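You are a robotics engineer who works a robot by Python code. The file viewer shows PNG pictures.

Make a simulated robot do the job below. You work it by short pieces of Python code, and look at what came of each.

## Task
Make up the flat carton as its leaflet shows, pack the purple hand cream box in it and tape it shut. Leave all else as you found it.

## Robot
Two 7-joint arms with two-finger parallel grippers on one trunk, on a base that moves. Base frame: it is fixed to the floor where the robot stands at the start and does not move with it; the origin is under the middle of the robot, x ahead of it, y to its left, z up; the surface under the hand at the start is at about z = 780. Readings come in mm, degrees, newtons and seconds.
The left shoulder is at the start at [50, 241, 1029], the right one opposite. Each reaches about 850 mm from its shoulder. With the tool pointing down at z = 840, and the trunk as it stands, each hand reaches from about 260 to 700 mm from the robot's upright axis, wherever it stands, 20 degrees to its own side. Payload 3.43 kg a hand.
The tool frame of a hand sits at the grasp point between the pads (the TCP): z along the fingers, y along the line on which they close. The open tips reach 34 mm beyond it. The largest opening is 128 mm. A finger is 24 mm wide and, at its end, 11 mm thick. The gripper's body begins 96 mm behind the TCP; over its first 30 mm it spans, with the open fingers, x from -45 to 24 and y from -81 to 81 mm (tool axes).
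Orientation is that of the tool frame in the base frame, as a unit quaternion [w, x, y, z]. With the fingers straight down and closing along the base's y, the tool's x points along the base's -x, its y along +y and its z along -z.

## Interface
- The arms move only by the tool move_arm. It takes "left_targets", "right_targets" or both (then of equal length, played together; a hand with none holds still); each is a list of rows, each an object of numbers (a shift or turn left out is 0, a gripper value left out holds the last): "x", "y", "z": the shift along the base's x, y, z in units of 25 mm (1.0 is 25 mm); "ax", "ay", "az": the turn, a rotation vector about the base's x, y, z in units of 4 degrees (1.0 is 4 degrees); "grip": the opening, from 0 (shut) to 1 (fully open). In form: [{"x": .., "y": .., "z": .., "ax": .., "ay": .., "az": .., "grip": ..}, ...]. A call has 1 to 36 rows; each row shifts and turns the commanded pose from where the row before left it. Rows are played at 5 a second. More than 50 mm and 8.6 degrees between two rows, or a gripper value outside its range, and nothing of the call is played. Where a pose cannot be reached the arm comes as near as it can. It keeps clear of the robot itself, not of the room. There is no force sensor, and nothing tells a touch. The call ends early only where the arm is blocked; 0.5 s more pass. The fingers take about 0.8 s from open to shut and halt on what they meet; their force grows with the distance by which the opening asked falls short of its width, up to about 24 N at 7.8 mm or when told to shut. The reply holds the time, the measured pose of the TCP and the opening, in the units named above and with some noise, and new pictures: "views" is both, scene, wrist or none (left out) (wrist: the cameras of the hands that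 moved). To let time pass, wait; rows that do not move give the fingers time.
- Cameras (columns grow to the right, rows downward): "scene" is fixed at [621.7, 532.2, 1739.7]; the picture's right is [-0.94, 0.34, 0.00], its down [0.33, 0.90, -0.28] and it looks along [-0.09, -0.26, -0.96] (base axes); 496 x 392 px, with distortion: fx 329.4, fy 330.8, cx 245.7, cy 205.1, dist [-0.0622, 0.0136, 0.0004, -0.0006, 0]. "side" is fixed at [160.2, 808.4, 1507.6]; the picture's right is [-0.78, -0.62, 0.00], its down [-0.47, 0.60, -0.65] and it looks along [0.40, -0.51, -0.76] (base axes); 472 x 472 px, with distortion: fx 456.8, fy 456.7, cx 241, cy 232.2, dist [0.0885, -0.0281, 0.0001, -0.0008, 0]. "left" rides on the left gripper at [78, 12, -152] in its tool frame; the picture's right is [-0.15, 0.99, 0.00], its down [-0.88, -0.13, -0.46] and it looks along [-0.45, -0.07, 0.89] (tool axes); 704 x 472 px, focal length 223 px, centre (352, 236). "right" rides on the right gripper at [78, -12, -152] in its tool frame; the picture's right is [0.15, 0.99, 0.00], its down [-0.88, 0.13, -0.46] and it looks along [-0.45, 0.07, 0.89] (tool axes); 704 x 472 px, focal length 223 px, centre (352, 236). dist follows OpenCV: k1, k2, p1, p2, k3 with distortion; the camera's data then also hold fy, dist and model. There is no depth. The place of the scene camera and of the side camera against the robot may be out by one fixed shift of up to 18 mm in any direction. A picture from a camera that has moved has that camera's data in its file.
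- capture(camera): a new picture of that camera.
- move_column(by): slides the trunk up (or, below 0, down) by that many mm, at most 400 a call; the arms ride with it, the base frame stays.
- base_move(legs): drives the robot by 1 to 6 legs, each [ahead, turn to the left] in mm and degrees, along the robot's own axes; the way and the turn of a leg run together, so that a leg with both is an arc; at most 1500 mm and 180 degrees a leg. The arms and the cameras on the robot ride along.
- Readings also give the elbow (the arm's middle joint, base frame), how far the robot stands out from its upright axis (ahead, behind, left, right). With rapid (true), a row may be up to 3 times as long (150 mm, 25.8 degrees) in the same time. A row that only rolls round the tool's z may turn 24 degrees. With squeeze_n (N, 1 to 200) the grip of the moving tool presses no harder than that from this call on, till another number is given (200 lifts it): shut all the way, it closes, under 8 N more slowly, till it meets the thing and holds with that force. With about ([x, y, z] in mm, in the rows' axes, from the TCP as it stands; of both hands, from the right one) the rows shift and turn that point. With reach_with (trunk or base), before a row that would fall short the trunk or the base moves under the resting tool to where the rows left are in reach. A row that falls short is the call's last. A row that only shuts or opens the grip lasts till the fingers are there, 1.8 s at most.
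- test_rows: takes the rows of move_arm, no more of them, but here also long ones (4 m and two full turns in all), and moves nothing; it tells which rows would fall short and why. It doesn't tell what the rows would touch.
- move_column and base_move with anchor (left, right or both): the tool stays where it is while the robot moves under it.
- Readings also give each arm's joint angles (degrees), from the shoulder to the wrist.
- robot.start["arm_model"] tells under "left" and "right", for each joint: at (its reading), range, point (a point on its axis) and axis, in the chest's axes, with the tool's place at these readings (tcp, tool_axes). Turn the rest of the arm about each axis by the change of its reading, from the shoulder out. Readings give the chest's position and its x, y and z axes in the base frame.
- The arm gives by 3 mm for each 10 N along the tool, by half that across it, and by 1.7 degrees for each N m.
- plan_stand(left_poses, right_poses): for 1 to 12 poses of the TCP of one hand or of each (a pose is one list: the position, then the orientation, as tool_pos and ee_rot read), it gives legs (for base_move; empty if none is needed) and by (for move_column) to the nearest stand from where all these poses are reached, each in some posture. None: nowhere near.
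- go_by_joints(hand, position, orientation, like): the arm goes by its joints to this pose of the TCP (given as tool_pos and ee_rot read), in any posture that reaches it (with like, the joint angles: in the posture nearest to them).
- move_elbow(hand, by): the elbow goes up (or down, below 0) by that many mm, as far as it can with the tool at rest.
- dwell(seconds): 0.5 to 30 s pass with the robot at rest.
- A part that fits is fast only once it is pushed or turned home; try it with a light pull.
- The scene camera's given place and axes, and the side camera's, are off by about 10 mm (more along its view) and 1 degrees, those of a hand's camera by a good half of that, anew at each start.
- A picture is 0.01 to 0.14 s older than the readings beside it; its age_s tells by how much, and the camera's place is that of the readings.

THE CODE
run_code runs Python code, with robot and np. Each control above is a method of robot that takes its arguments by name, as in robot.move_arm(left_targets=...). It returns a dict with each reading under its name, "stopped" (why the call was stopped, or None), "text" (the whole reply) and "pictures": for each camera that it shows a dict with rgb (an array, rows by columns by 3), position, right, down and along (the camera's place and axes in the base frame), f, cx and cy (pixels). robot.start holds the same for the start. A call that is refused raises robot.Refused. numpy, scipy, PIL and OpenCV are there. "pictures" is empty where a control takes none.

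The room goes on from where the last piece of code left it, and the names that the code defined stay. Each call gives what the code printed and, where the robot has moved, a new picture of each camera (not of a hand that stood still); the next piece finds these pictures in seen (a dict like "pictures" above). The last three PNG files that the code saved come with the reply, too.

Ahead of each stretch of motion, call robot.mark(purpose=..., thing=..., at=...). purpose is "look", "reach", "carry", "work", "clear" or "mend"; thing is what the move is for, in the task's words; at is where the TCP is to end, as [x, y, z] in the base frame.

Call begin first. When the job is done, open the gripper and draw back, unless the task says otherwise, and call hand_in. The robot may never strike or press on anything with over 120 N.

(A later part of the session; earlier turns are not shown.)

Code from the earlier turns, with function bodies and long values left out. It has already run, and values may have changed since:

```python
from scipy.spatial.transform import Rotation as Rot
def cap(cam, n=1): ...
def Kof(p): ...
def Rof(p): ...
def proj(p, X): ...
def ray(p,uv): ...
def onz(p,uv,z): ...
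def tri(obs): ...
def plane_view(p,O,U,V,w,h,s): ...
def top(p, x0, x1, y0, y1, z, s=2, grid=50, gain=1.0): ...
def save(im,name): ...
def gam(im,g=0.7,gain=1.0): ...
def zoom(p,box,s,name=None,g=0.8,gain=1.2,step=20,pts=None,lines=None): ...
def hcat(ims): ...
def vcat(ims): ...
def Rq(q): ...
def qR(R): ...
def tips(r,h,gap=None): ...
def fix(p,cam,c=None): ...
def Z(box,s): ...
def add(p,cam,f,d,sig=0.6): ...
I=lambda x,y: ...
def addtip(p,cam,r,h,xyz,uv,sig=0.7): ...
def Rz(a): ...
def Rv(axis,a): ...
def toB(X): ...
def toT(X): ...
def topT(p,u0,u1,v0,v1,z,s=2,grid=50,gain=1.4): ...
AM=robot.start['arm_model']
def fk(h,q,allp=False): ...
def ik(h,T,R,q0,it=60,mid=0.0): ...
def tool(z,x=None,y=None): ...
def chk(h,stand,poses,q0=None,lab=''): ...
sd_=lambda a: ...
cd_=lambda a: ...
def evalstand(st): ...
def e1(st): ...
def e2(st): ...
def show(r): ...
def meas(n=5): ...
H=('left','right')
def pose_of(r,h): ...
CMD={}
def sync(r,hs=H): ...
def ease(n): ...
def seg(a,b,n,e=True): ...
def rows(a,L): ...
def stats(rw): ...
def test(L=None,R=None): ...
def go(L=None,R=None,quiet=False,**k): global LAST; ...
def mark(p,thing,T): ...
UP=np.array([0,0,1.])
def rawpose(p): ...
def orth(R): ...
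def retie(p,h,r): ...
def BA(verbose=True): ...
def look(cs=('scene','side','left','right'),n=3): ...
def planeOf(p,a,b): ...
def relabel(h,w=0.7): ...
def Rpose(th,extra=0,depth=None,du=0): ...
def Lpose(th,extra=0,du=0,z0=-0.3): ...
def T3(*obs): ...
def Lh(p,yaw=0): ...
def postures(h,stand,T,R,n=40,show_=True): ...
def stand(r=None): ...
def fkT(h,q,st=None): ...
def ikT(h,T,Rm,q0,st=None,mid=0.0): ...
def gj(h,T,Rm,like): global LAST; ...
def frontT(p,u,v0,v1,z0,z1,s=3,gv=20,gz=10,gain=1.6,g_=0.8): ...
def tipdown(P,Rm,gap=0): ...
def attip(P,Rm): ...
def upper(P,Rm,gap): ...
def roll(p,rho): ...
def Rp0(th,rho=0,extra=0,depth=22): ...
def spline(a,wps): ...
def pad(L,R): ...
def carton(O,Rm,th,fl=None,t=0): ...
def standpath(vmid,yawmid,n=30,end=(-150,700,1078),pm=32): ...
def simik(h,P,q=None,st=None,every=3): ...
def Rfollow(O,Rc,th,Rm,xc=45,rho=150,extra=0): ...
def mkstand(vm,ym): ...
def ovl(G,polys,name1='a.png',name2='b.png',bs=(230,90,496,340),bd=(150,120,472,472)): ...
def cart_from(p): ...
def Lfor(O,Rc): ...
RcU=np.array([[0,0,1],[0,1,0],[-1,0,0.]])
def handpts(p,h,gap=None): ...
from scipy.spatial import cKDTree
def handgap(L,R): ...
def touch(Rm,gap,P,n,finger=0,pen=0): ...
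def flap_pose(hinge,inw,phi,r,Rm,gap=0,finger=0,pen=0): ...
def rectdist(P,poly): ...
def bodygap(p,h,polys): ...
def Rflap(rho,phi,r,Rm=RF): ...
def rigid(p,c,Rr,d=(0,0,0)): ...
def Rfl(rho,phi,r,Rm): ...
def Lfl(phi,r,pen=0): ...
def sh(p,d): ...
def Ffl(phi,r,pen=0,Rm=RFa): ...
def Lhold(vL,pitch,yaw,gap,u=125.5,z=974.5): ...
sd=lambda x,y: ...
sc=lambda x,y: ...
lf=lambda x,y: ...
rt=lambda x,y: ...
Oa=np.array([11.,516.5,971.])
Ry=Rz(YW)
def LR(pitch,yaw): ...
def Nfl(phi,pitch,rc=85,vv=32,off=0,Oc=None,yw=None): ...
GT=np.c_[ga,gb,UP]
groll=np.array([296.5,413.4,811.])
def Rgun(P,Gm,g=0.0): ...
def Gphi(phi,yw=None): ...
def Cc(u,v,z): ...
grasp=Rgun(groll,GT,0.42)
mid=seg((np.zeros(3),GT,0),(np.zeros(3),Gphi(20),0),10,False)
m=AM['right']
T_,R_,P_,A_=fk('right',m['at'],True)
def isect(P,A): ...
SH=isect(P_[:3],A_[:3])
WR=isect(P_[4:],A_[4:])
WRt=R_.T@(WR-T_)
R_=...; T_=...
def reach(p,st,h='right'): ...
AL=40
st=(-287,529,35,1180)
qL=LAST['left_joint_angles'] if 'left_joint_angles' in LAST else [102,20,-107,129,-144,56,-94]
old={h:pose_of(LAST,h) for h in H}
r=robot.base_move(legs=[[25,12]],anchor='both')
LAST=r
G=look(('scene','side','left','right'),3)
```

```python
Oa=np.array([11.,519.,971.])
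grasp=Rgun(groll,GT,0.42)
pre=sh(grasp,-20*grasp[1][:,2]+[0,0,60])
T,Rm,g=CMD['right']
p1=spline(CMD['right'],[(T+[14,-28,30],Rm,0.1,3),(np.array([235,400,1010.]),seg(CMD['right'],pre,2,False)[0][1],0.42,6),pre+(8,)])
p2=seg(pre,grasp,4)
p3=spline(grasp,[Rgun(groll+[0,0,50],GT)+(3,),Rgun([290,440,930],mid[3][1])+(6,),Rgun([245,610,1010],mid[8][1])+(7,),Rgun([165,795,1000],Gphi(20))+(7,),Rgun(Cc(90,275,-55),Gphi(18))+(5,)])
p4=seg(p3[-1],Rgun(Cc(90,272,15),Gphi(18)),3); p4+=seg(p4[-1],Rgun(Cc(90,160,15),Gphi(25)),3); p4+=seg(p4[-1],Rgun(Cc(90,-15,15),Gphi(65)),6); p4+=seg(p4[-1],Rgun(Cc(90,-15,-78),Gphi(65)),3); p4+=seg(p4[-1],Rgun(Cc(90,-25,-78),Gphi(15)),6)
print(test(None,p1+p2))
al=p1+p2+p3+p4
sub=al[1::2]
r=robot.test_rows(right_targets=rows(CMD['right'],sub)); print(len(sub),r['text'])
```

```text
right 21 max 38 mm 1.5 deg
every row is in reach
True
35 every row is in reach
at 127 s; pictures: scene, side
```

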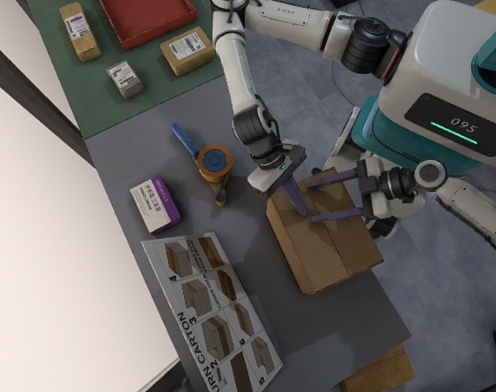

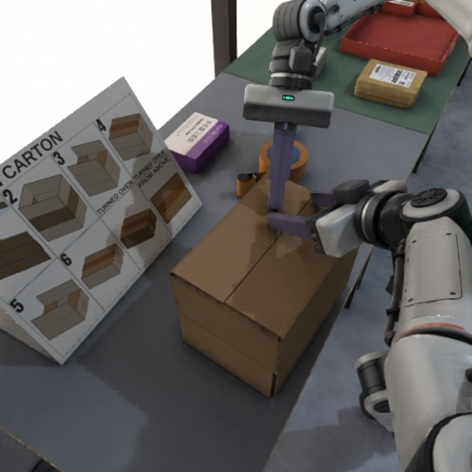

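```python
pl=seg(CMD['left'],sh(CMD['left'],(0,0,-2.5)),2)
mark('reach','tape gun',grasp[0])
r=go(pl,p1[:12])
GA=look(('right',),5)
r=go(None,p1[12:])
G=look(('scene','side','left','right'),5)
ptsB=toB(np.array([[296.5,413.4,835],[258,298,835],[287,243,828],[310,125,828]]))
save(vcat([zoom(GA['right'],(220,60,500,300),3.5,pts=ptsB),zoom(G['right'],(220,40,500,300),3.5,pts=ptsB)]),'a.png')
```

```text
t 130.1 stopped None
left T [  90.3  585.6 1005.3] z [0.73, -0.34, -0.6] x [-0.54, 0.26, -0.8] gap 73.1 q [ 101    7 -105  124 -145   52  -96] el [-150.4  948.4 1231.8]
right T [263.  313.  972.2] z [-0.17, 0.72, -0.67] x [-0.16, 0.65, 0.74] gap 54.0 q [ 102  106 -107   87  -45   83  -92] el [  11.7   73.2 1160.3]
base [-288.4  529.4 1180.9] hd 35.0
left meas-cmd [-1.3 -3.7  7.8] [-0.4 -1.4 -0.3] gap 73.1
right meas-cmd [-0.7  1.2  3.6] [ 0.5 -0.3  0. ] gap 54.0
t 131.8 stopped None
left T [  90.4  585.7 1005.3] z [0.73, -0.34, -0.6] x [-0.54, 0.26, -0.8] gap 73.1 q [ 101    7 -105  124 -145   52  -96] el [-150.4  948.4 1231.8]
right T [296.7 188.  891. ] z [-0.14, 0.76, -0.64] x [-0.13, 0.62, 0.77] gap 54.0 q [  93   90 -133   44  -17   93 -129] el [  80.6  112.  1170. ]
base [-288.4  529.4 1180.9] hd 35.0
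left meas-cmd [-1.3 -3.6  7.8] [-0.4 -1.4 -0.3] gap 73.1
right meas-cmd [-0.9 -0.1  2.6] [ 0.5 -0.4 -0.1] gap 54.0
at 132 s; pictures: scene, right, side, a.png
```

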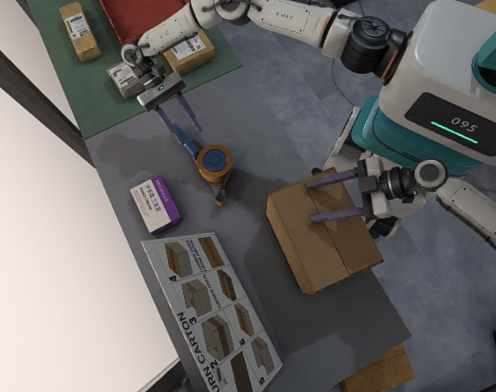

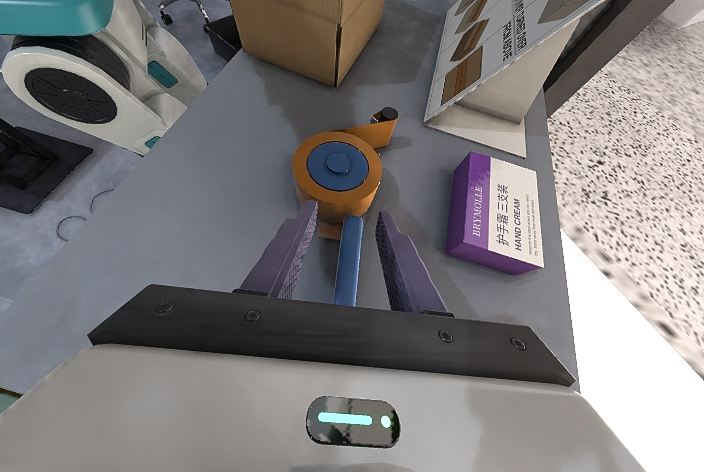

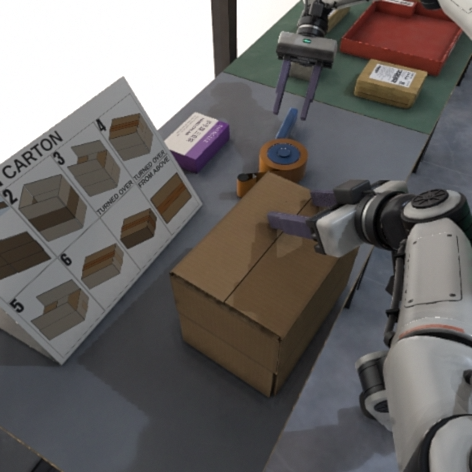

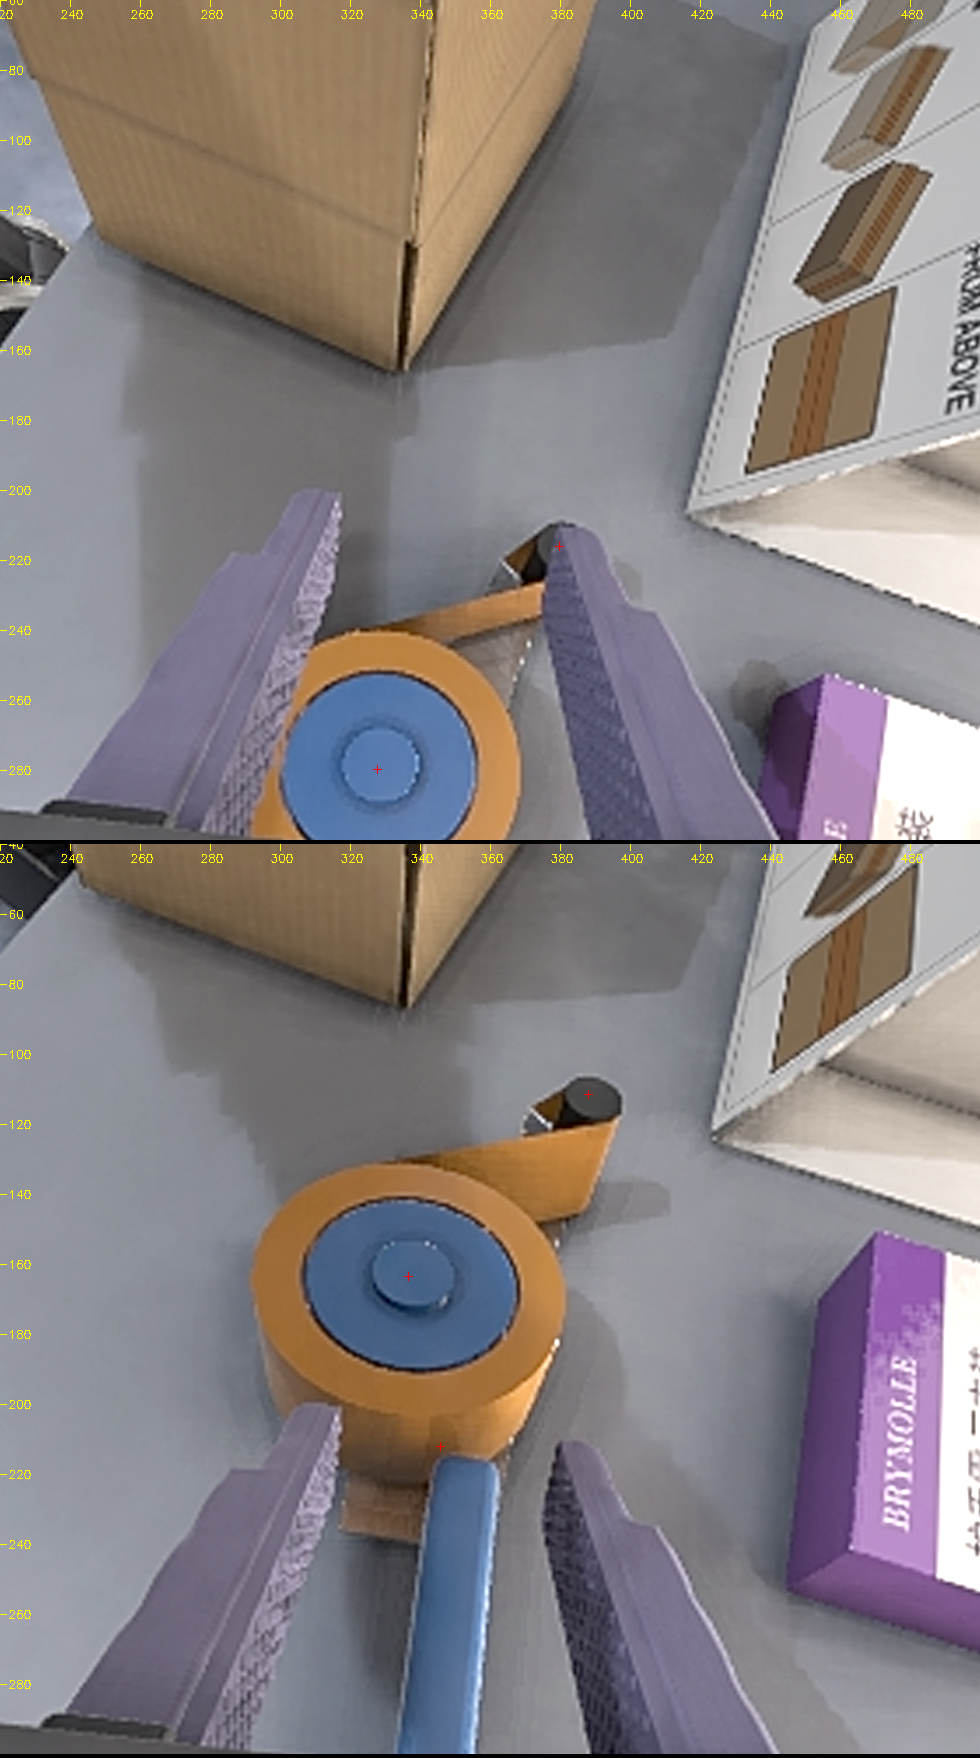

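```python
GB=G
save(hcat([zoom(G['side'],(225,95,320,205),8,gain=1.6,step=10),zoom(G['scene'],(160,110,245,215),8.4,gain=1.8,step=10)]),'a.png')
save(hcat([zoom(G['right'],(280,95,410,310),5,gain=1.3,step=10),zoom(GA['right'],(280,195,400,300),8,gain=1.3,step=10)]),'b.png')
```

```text
at 132 s; pictures: a.png, b.png
```

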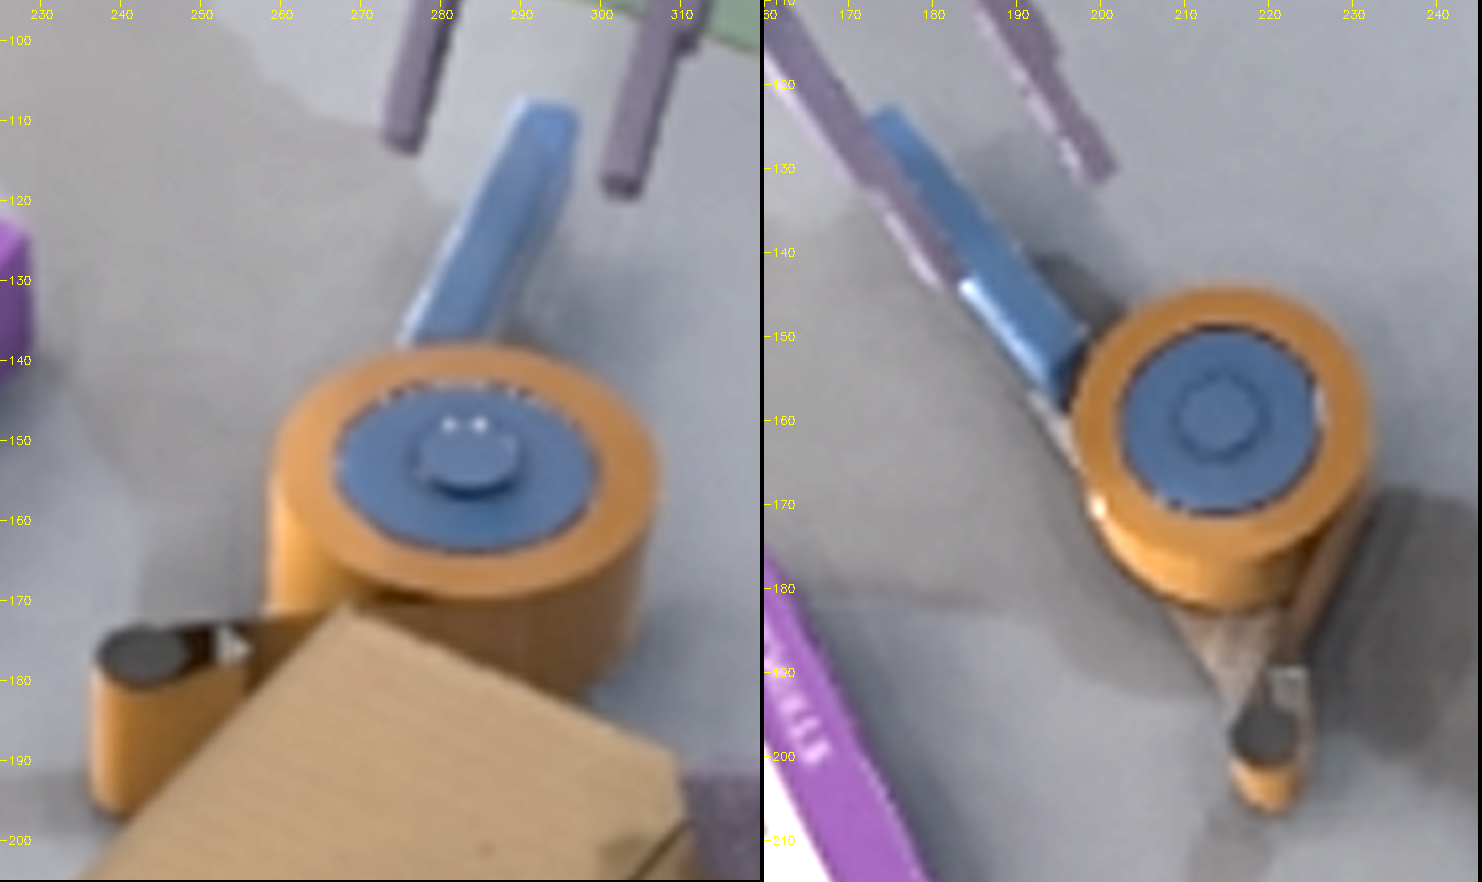

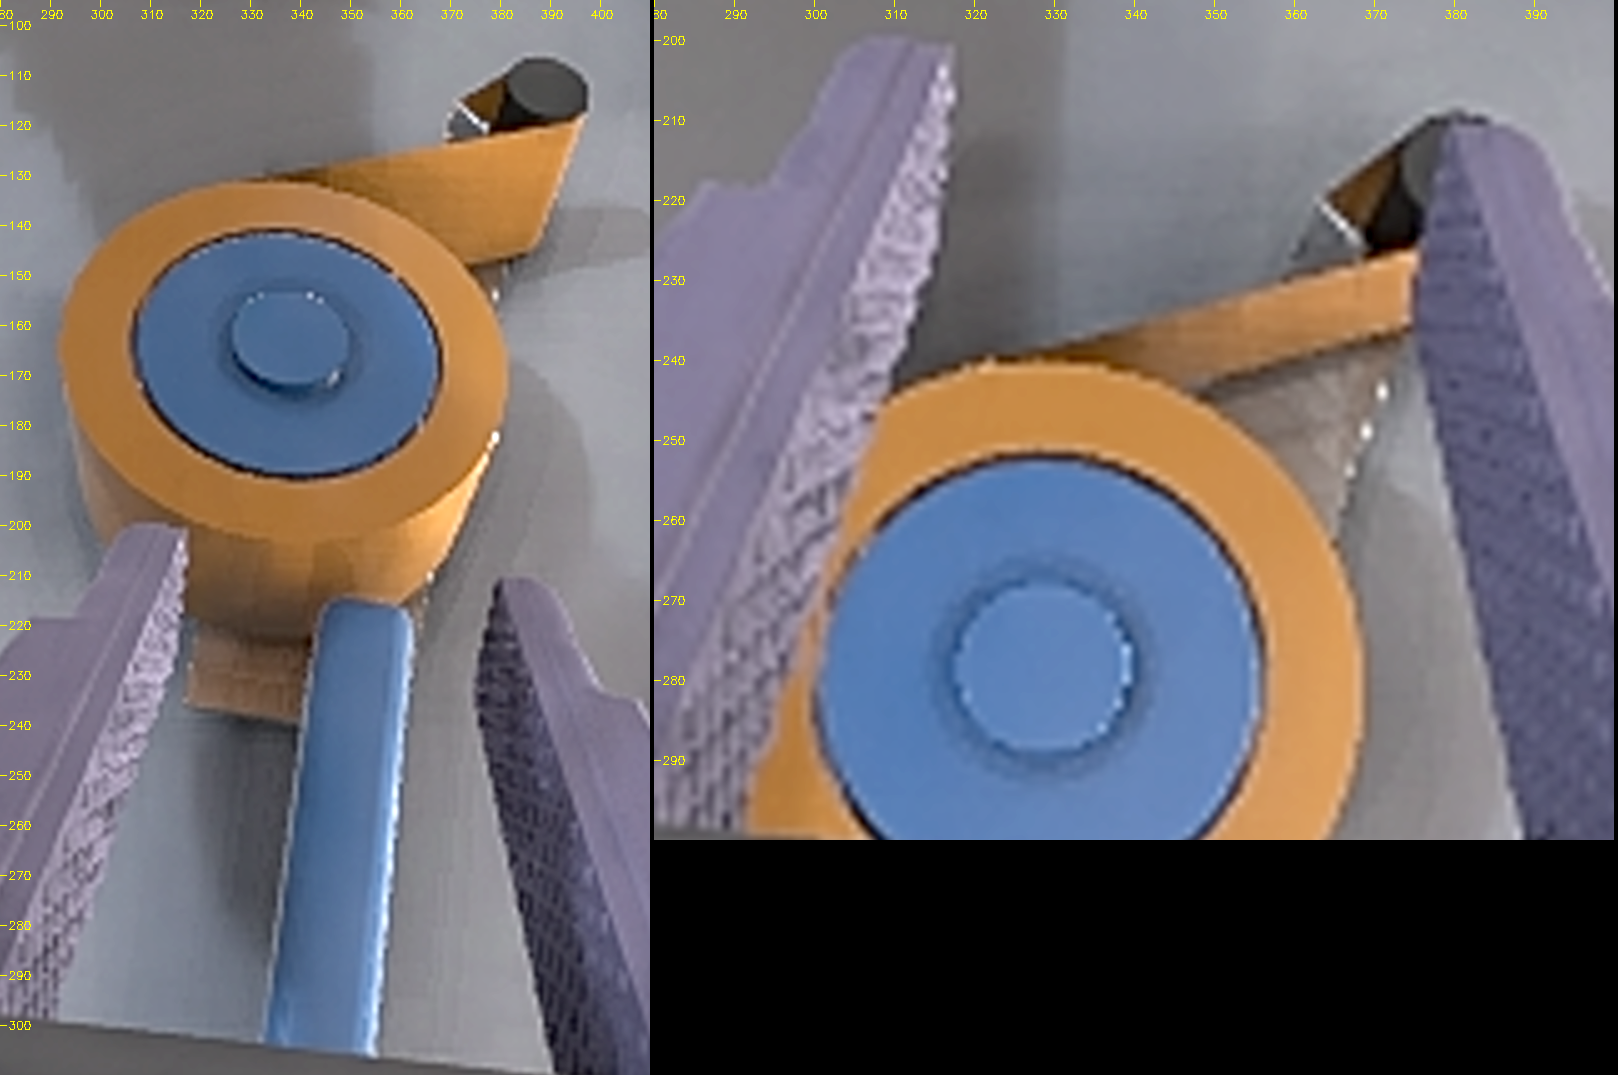

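```python
sd=lambda x,y:(G['side'],(225+x/8,95+y/8))
sc=lambda x,y:(G['scene'],(160+(x-764)/8.4,110+y/8.4))
rb=lambda x,y:(G['right'],(280+x/5,95+y/5))
ra=lambda x,y:(GA['right'],(280+(x-654)/8,195+y/8))
P={}
P['roller top']=T3(sd(143,655),sc(1265,735),rb(548,90))
P['knob']=T3(sd(467,452),sc(1218,415),rb(291,339),ra(1044,668))
P['blade tip']=T3(rb(457,101),ra(1322,203),sd(217,660))
P['blade root']=T3(rb(488,130),ra(1364,245))
P['handle end']=T3(sd(550,110),sc(878,113))
P['handle root']=T3(rb(367,602),sc(1068,362))
for k,v in P.items(): print(k,np.round(v[0],1),np.abs(v[1]).max().round(1))
for z in (820,825,830):
    print(z,[np.round(toT(onz(q[0],q[1],z))[:2],1).tolist() for q in (rb(318,615),rb(412,620),rb(264,1040),rb(378,1052))])
print('plate',[np.round(toT(onz(q[0],q[1],783))[:2],1).tolist() for q in (rb(189,704),rb(300,712),rb(196,640),rb(425,600),rb(500,290),ra(1340,520),ra(1400,340),sc(1032,398),sc(1170,610),sc(1232,712))])
save(hcat([topT(G['right'],190,350,120,440,825,3,20),topT(G['right'],190,350,120,440,783,3,20)][:1]),'a.png')
```

```text
roller top [298.1 412.1 834.4] 0.9
knob [258.9 298.5 837.5] 0.8
blade tip [277.6 400.5 831.3] 1.6
blade root [286.4 394.4 830.5] 0.4
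handle end [316.4 121.2 823.1] 0.6
handle root [296.  245.7 820.9] 0.2
820 [[286.4, 239.0], [307.4, 245.3], [304.0, 146.0], [326.2, 150.5]]
825 [[286.7, 236.3], [307.2, 242.5], [303.9, 145.4], [325.6, 149.8]]
830 [[287.0, 233.7], [307.1, 239.7], [303.9, 144.9], [325.1, 149.1]]
plate [[260.7, 222.8], [288.0, 230.1], [256.3, 240.4], [310.2, 273.0], [304.2, 388.1], [302.5, 357.1], [302.5, 398.9], [311.7, 234.4], [303.0, 336.0], [300.4, 382.5]]
at 132 s; pictures: a.png
```

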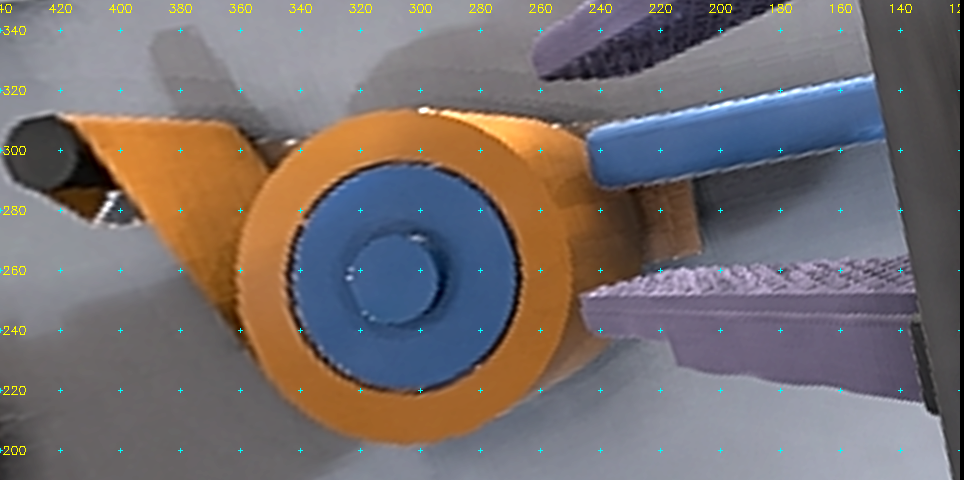

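```python
groll=np.array([298.1,412.1,809.5]); Tg=np.array([199,-33.5,8.5])
grasp=Rgun(groll,GT,0.40); print(grasp[0])
gc=sh(grasp,(0.8,0,-2.3))
p2=spline(CMD['right'],[sh(gc,(0,-4,25))+(3,),gc+(3,)])
mark('reach','tape gun',grasp[0])
r=go(None,p2,quiet=True)
print(pose_of(r,'right')[0])
G=look(('right',),3); save(zoom(G['right'],(220,20,500,310),3.5),'a.png')
```

```text
[303.3 210.4 818. ]
left meas-cmd [-1.4 -3.7  7.5] [-0.4 -1.4 -0.2] gap 73.1
right meas-cmd [-1.7 -0.1  2.2] [0.3 0.1 0.1] gap 52.0
[302.4 210.3 817.9]
at 133 s; pictures: scene, right, side, a.png
```

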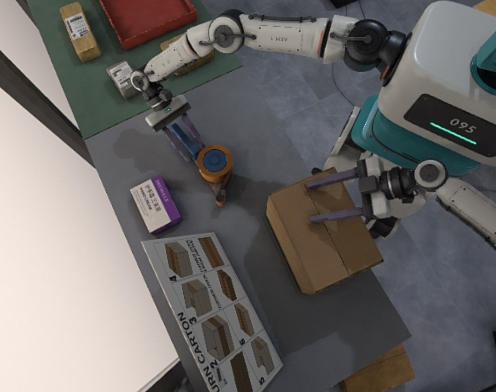

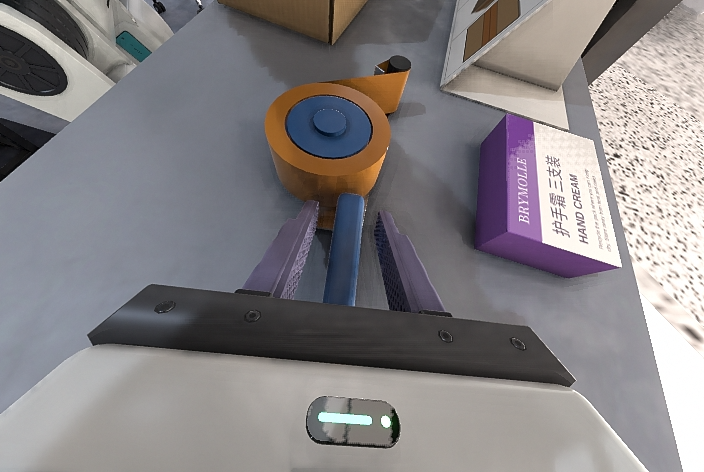

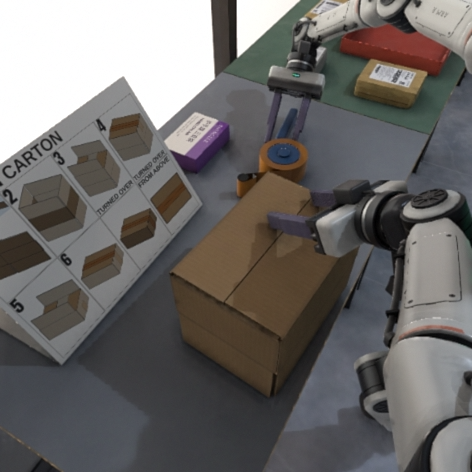

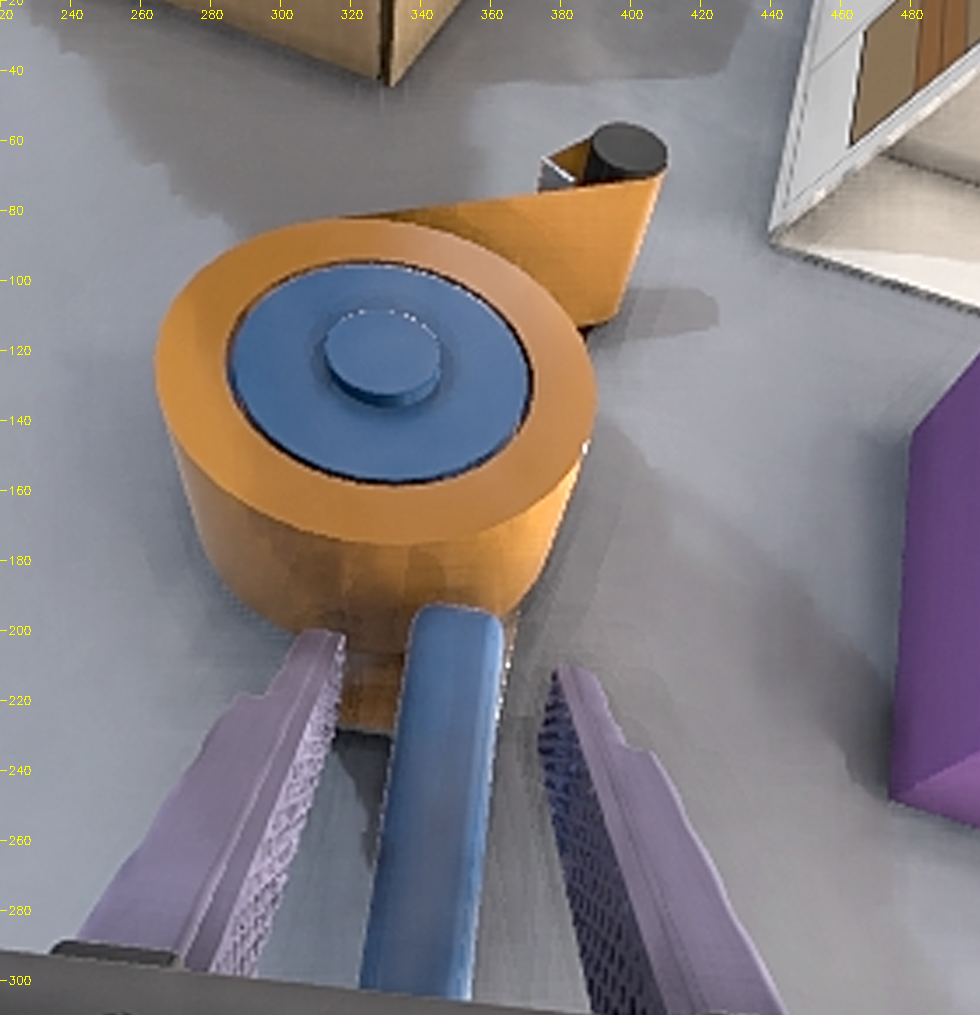

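```python
T,Rm,g=CMD['right']
r=go(None,[(T,Rm,0.0)],quiet=True)
GRIP0=pose_of(r,'right'); GRIPC=CMD['right']; Gref=look(('right',),4)['right']
mark('carry','tape gun',T+[0,0,55])
r=go(None,seg(CMD['right'],(T+[0,3,55],Rm,0.0),5))
G=look(('scene','side','right'),4)
save(hcat([zoom(Gref,(250,40,430,310),4),zoom(G['right'],(250,40,430,310),4)]),'a.png')
```

```text
left meas-cmd [-1.2 -3.7  7.5] [-0.4 -1.4 -0.2] gap 73.1
right meas-cmd [-1.4 -0.   2.2] [ 0.3 -0.2 -0.2] gap 22.1
t 136.2 stopped None
left T [  90.7  585.5 1005. ] z [0.73, -0.34, -0.6] x [-0.54, 0.26, -0.8] gap 73.1 q [ 102    7 -105  124 -144   52  -97] el [-146.7  944.7 1232.7]
right T [304.1 213.4 872.5] z [-0.14, 0.76, -0.64] x [-0.12, 0.63, 0.77] gap 22.1 q [  72   89 -113   48  -16   88 -128] el [  84.3  117.2 1162. ]
base [-288.4  529.4 1177.3] hd 35.0
left meas-cmd [-0.9 -3.8  7.5] [-0.4 -1.4 -0.2] gap 73.1
right meas-cmd [0.  0.  1.8] [ 0.4 -0.1 -0. ] gap 22.1
at 136 s; pictures: scene, right, side, a.png
```

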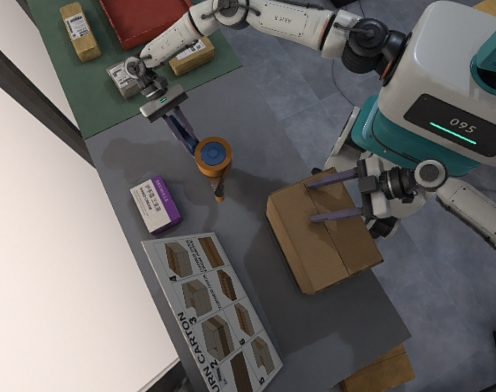

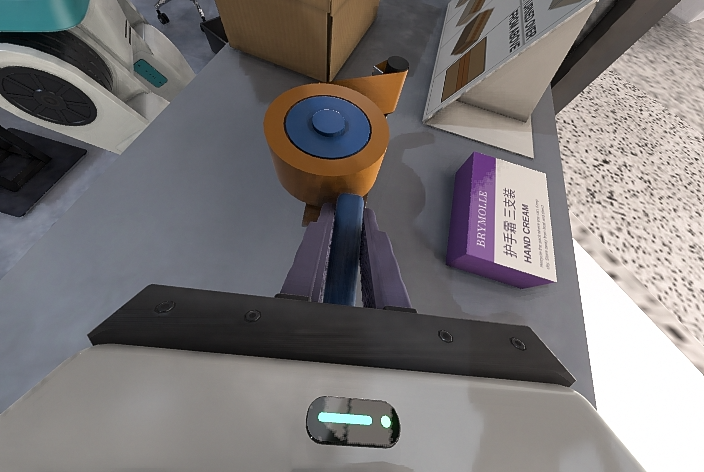

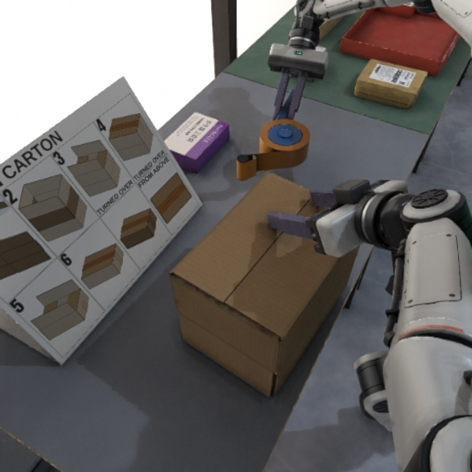

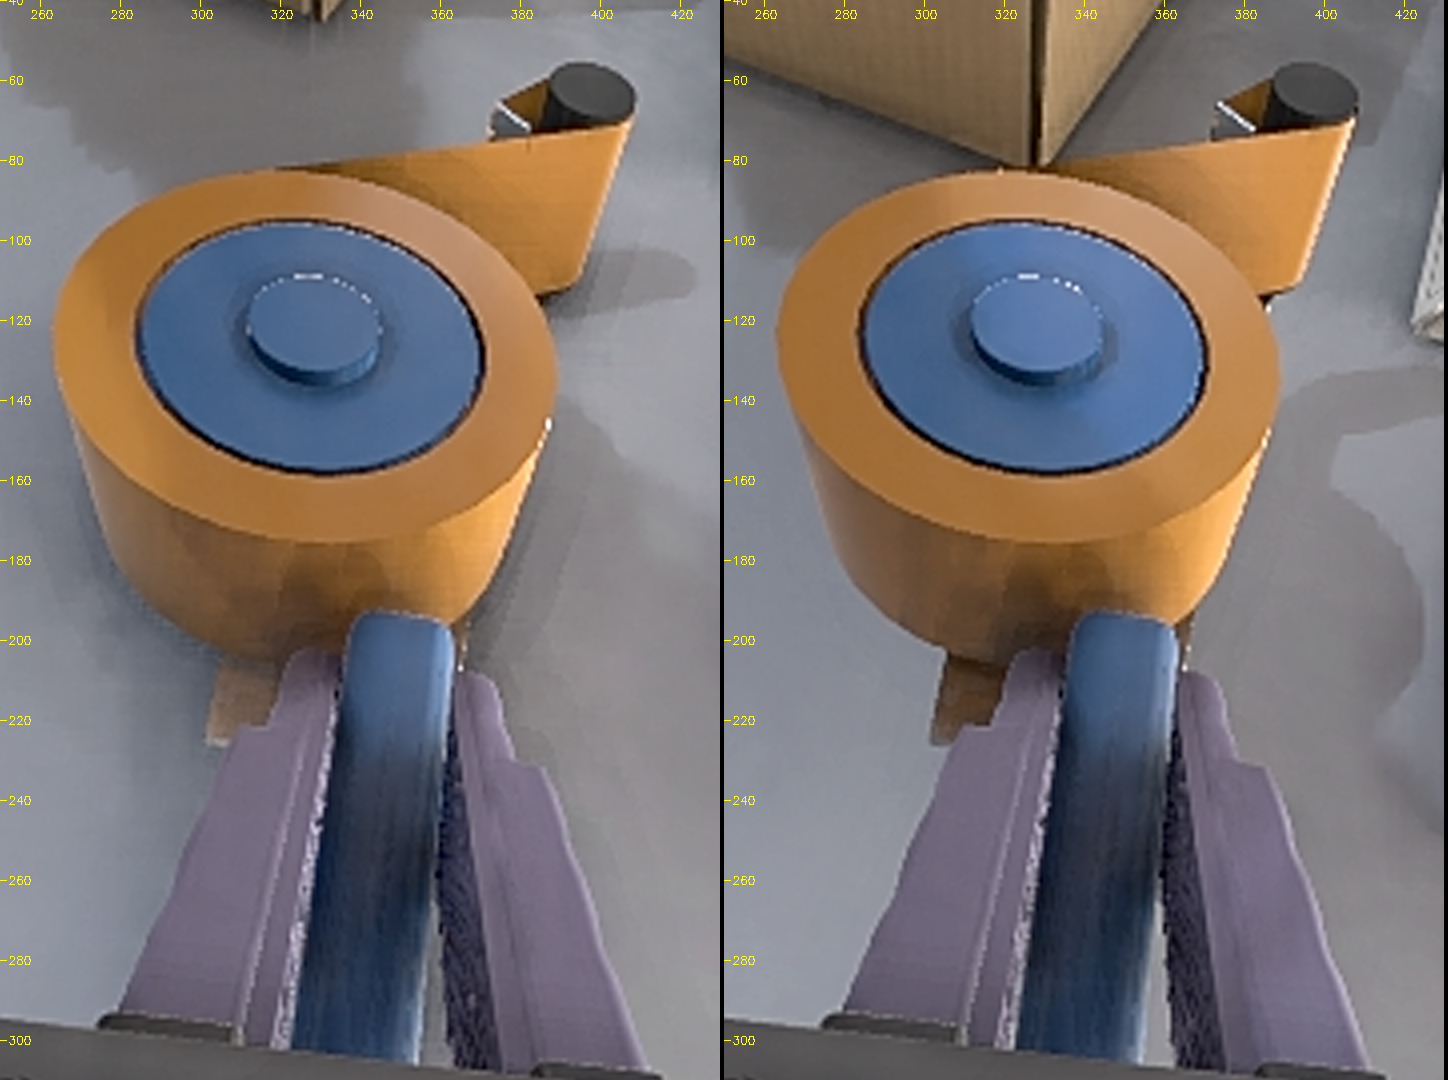

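```python
rt_=toT(onz(Gref,(395.4,63.4),834.4)); hb_=toT(onz(Gref,(328.6,120.8),837.5)); print(rt_,hb_,GRIP0[0])
G=look(('scene','side','left','right'),6)
ln=[toB(P) for P in carton(Oa,Ry@RcU,91,{'R0':90,'L0':90,'N0':90,'F0':90})]
save(hcat([zoom(G['side'],(160,160,380,410),4,gain=1.8),zoom(G['scene'],(255,155,395,305),6,gain=1.8)]),'a.png')
save(zoom(G['right'],(190,0,400,110),6,gain=1.4),'b.png')
```

```text
[295.9 410.5 834.4] [259.3 297.6 837.5] [302.7 210.4 817.9]
at 136 s; pictures: a.png, b.png
```

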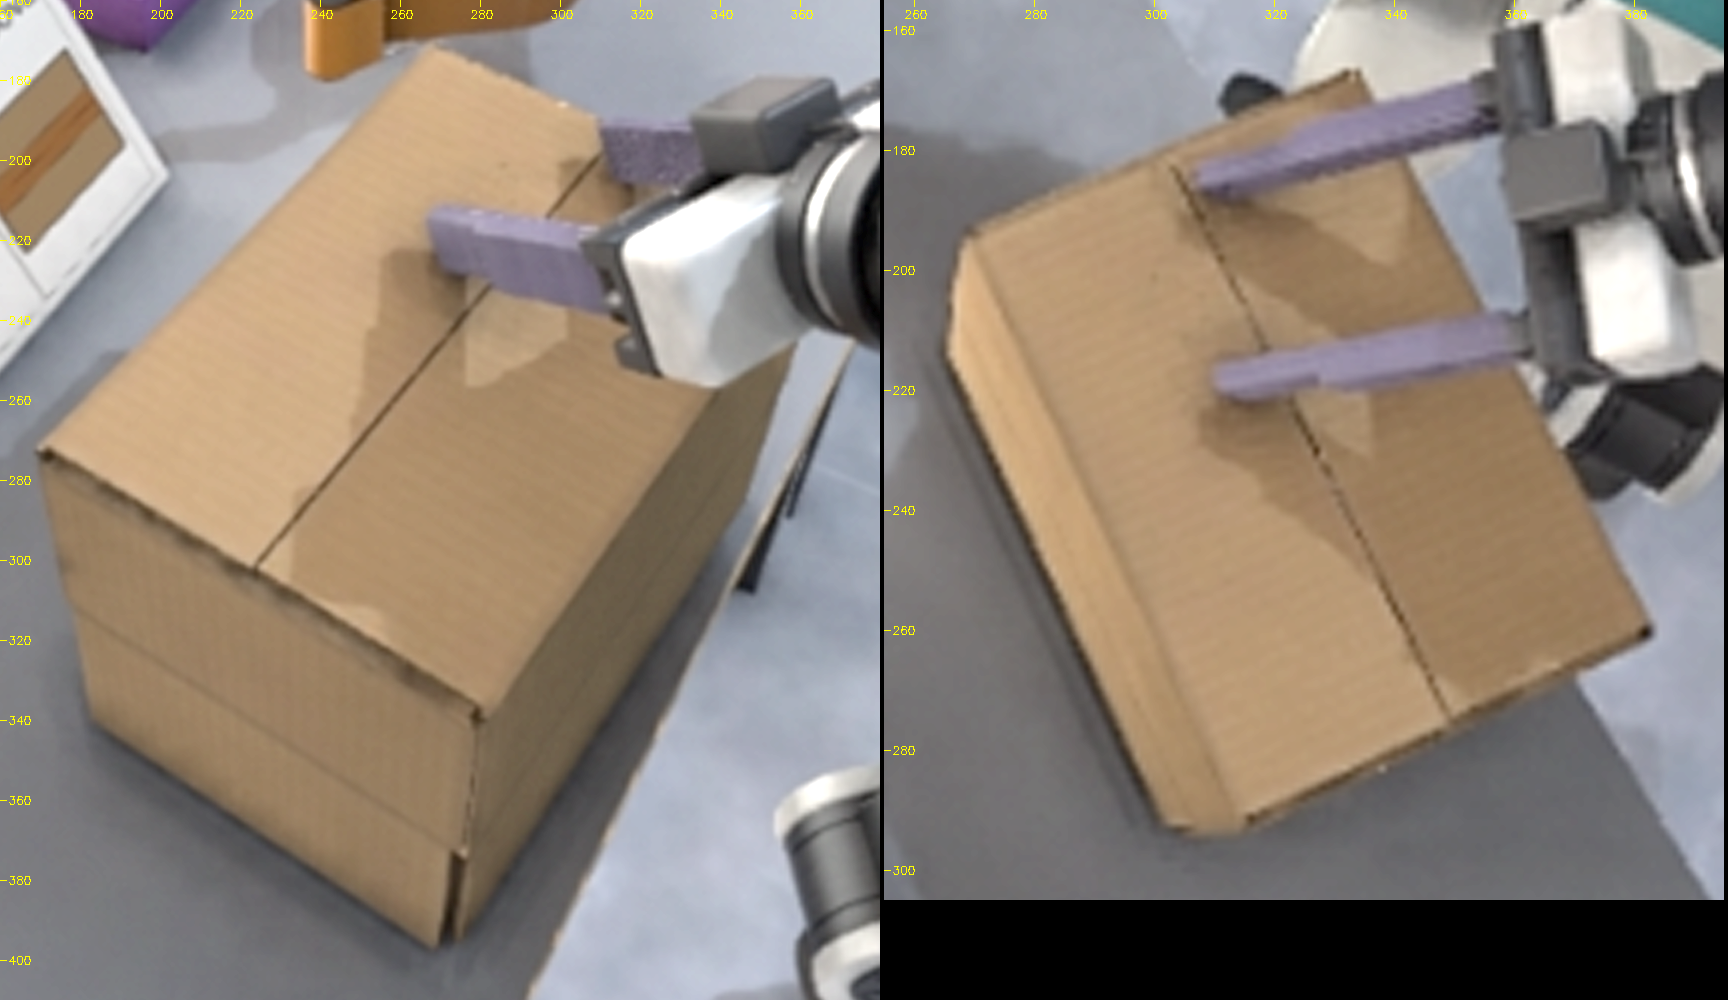

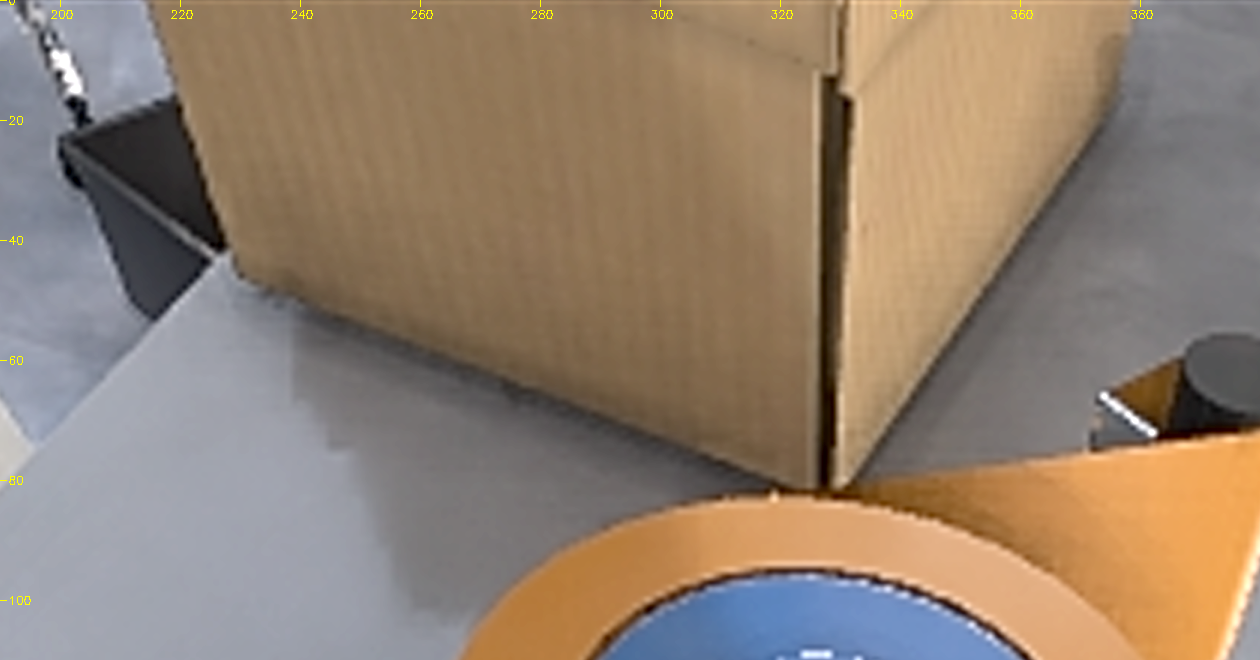

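```python
sd=lambda x,y:(G['side'],(160+x/4,160+y/4))
sc=lambda x,y:(G['scene'],(255+(x-884)/6,155+y/6))
P={}
P['seam left']=T3(sd(256,567),sc(1450,720))
P['far left']=T3(sd(44,452),sc(1245,822))
P['near left']=T3(sd(478,713),sc(1647,631))
P['far right']=T3(sd(430,47),sc(970,234))
for k,v in P.items(): print(k,np.round(v[0],1),np.abs(v[1]).max().round(1))
for nm,q in (('seam r',sc(1172,167)),('near right',sc(1354,74)),('seam mid',sc(1310,440)),('seam sd',sd(490,289)),('seam sd2',sd(600,158))): print(nm,toT(onz(q[0],q[1],975.5)))
print(toT(onz(*sd(92,720),781)),toT(onz(*sd(436,948),783)),toT(onz(*sd(460,940),780)))
```

```text
seam left [123.4 767.3 973. ] 0.2
far left [214.2 762.4 969.4] 0.1
near left [ 34.5 776.5 971.9] 0.1
far right [194.  505.3 970.2] 1.0
seam r [104.5 519.6 975.5]
near right [ 14.  520.4 975.5]
seam mid [114.6 646.1 975.5]
seam sd [109.5 619.9 975.5]
seam sd2 [102.5 536.  975.5]
[210.5 769.  781. ] [ 37.1 781.5 783. ] [ 30.8 772.9 780. ]
at 136 s; pictures: none, as the robot has not moved
```

```python
yb=GRIP0[1][:,1].copy(); yb[2]=0; yb/=np.linalg.norm(yb); GT=np.c_[np.cross(yb,UP),yb,UP]
groll=np.array([296.2,411,809.5]); Rg=GT.T@GRIP0[1]; Tg=GT.T@(GRIP0[0]-groll); print(Tg,np.round(GT,3).tolist())
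S0=np.array([113,642.7,974.]); YW=-4.7; HL=131.5; RR=12.5
def Sp(s,z,x=0): return S0+Rz(YW)@np.array([x,s,z],float)
def tp(s,z,phi,x=0): return Rgun(Sp(s,z,x),Gphi(phi))
def gun_of(p): Gm=p[1]@Rg.T; return p[0]-Gm@Tg,Gm
gp=[]
for c in (-28,0,26):
    gp+=[[RR*cd_(t),RR*sd_(t),c] for t in range(0,360,30)]+[[104+54*cd_(t),-60+54*sd_(t),c] for t in range(0,360,15)]+[[7.5,-22.4,c]]
gp+=[[a,b,-28] for a,b in zip(np.linspace(20,178,12),np.linspace(1,-21,12))]+[[178,-72,-28]]
gp+=[[a,-33.5+b,c] for a in np.linspace(163,290,7) for b in (-11,11) for c in (-15,15)]
gp=np.array(gp,float)
def gunpts(p): P_,Gm=gun_of(p); return gp@Gm.T+P_
def boxdist(X,zb=780):
    Q=(X-S0)@Rz(YW); d=np.c_[abs(Q[:,0])-92.5,abs(Q[:,1])-HL,Q[:,2]]
    return (np.linalg.norm(np.maximum(d,0),axis=1)+np.minimum(d.max(1),0)).min()
leaf=np.array([[357,484,780],[357,903,780],[512,903,1040],[512,484,1040.]])
def report(path,Lp=None):
    for i,p in enumerate(path):
        X=gunpts(p); Hh=handpts(p,'right',22)[0]; LP=cKDTree(handpts(CMD['left'] if Lp is None else Lp[min(i,len(Lp)-1)],'left')[0])
        print(i,np.round(gun_of(p)[0]),'box %.0f'%boxdist(X),'L %.0f'%LP.query(np.r_[X,Hh])[0].min(),'leaf %.0f'%rectdist(np.r_[X,Hh],leaf).min(),'reach %.0f'%reach(p,stand()))
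mid=seg((np.zeros(3),GT,0),(np.zeros(3),Gphi(25),0),10,False)
p3=spline(CMD['right'],[Rgun([285,455,945],mid[3][1])+(6,),Rgun([235,610,1008],mid[8][1])+(7,),Rgun([170,770,1006],Gphi(22))+(6,),tp(HL+RR+30,-15,14)+(4,),tp(HL+RR+14,-57,10)+(3,)])
report(p3); print(test(None,p3))
```

```text
[198.3 -31.4   8.4] [[0.188, 0.982, 0.0], [-0.982, 0.188, 0.0], [0.0, 0.0, 1.0]]
0 [298. 421. 872.] box 120 L 230 leaf 95 reach 556
1 [297. 428. 886.] box 114 L 210 leaf 100 reach 531
2 [296. 434. 902.] box 107 L 190 leaf 108 reach 505
3 [292. 441. 918.] box 99 L 173 leaf 119 reach 483
4 [288. 447. 932.] box 89 L 154 leaf 129 reach 467
5 [285. 455. 945.] box 78 L 137 leaf 133 reach 459
6 [283. 468. 956.] box 64 L 124 leaf 136 reach 457
7 [280. 485. 967.] box 53 L 115 leaf 141 reach 457
8 [274. 506. 977.] box 44 L 115 leaf 149 reach 463
9 [266. 530. 988.] box 40 L 117 leaf 160 reach 473
10 [255. 556. 998.] box 31 L 97 leaf 172 reach 485
11 [ 245.  583. 1005.] box 23 L 79 leaf 184 reach 497
12 [ 235.  610. 1008.] box 19 L 67 leaf 193 reach 506
13 [ 226.  638. 1008.] box 18 L 59 leaf 201 reach 512
14 [ 215.  667. 1008.] box 19 L 62 leaf 210 reach 519
15 [ 204.  697. 1007.] box 20 L 77 leaf 220 reach 527
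16 [ 192.  725. 1007.] box 20 L 78 leaf 230 reach 534
17 [ 180.  749. 1007.] box 20 L 75 leaf 239 reach 542
18 [ 170.  770. 1006.] box 20 L 81 leaf 248 reach 550
19 [ 158.  788. 1000.] box 19 L 90 leaf 255 reach 557
20 [144. 805. 988.] box 23 L 100 leaf 261 reach 562
21 [132. 815. 973.] box 30 L 102 leaf 263 reach 567
22 [127. 816. 959.] box 30 L 102 leaf 260 reach 569
23 [127. 810. 944.] box 24 L 100 leaf 253 reach 569
24 [126. 804. 928.] box 18 L 98 leaf 243 reach 568
25 [126. 800. 917.] box 14 L 97 leaf 237 reach 567
right 32 max 43 mm 8.4 deg
every row is in reach
True
at 136 s; pictures: scene, side
```

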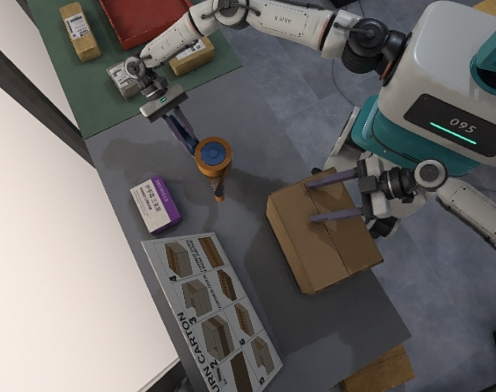

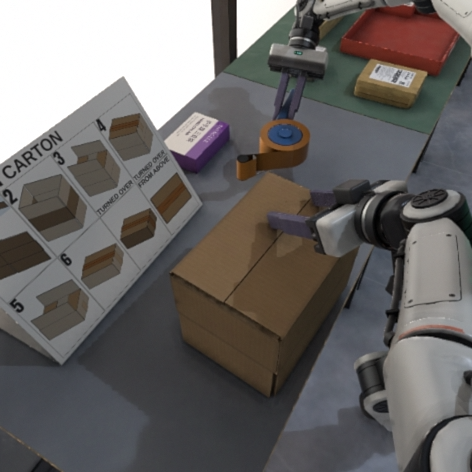

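```python
p3=spline(CMD['right'],[Rgun([288,455,950],mid[3][1])+(7,),Rgun([242,610,1020],mid[8][1])+(8,),Rgun([172,775,1018],Gphi(24))+(6,),tp(HL+RR+36,-10,15)+(4,),tp(HL+RR+16,-57,10)+(4,)])
print([int(boxdist(gunpts(p))) for p in p3])
if test(None,p3):
    mark('carry','tape gun to the carton',p3[-1][0])
    r=go(None,p3)
    G=look(('scene','side','left','right'),4)
    def gunlines(p):
        P_,Gm=gun_of(p); out=[]
        for c in (-24,25):
            out.append(np.array([[RR*cd_(t),RR*sd_(t),c] for t in range(0,361,30)])@Gm.T+P_)
        out.append(np.array([[104+53.5*cd_(t),-58.5+53.5*sd_(t),24] for t in range(0,361,20)])@Gm.T+P_)
        out.append(np.array([[7.5,-22.4,-24],[7.5,-22.4,22]])@Gm.T+P_)
        return out
    def boxlines():
        c=[Sp(s,0,x) for s,x in ((HL,-92.5),(HL,92.5),(-HL,92.5),(-HL,-92.5),(HL,-92.5))]
        return [np.array(c),np.array([Sp(HL,-100),Sp(HL,0),Sp(-HL,0),Sp(-HL,-100)])]
    def view(G,bs=(250,150,400,330),bd=(130,150,380,400),br=(220,0,500,240)):
        ln=[toB(P) for P in gunlines(pose_of(LAST,'right'))+boxlines()]
        save(hcat([zoom(G['side'],bd,3.6,lines=ln,gain=1.7),zoom(G['scene'],bs,5,lines=ln,gain=1.7)]),'a.png')
        save(zoom(G['right'],br,4,lines=ln,gain=1.3),'b.png')
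    view(G)
```

```text
[120, 116, 111, 105, 97, 88, 80, 68, 60, 52, 50, 46, 40, 35, 32, 30, 30, 31, 32, 32, 31, 31, 32, 36, 36, 30, 24, 19, 16]
right 31 max 42 mm 8.2 deg
every row is in reach
t 142.9 stopped None
left T [  90.6  585.7 1004.9] z [0.72, -0.34, -0.6] x [-0.54, 0.26, -0.8] gap 73.1 q [ 101    7 -105  124 -145   52  -97] el [-146.7  944.7 1232.7]
right T [ 133.9  798.3 1120. ] z [-0.62, 0.18, -0.76] x [0.78, 0.05, -0.62] gap 22.1 q [103  15 -90  51 -41  99  79] el [ 169.8  481.8 1246.4]
base [-288.4  529.4 1177.7] hd 35.0
left meas-cmd [-1.1 -3.6  7.4] [-0.3 -1.1 -0.2] gap 73.1
right meas-cmd [-0.3  0.4  2.3] [ 0.1 -0.4  0.1] gap 22.1
at 143 s; pictures: scene, right, side, a.png, b.png
```

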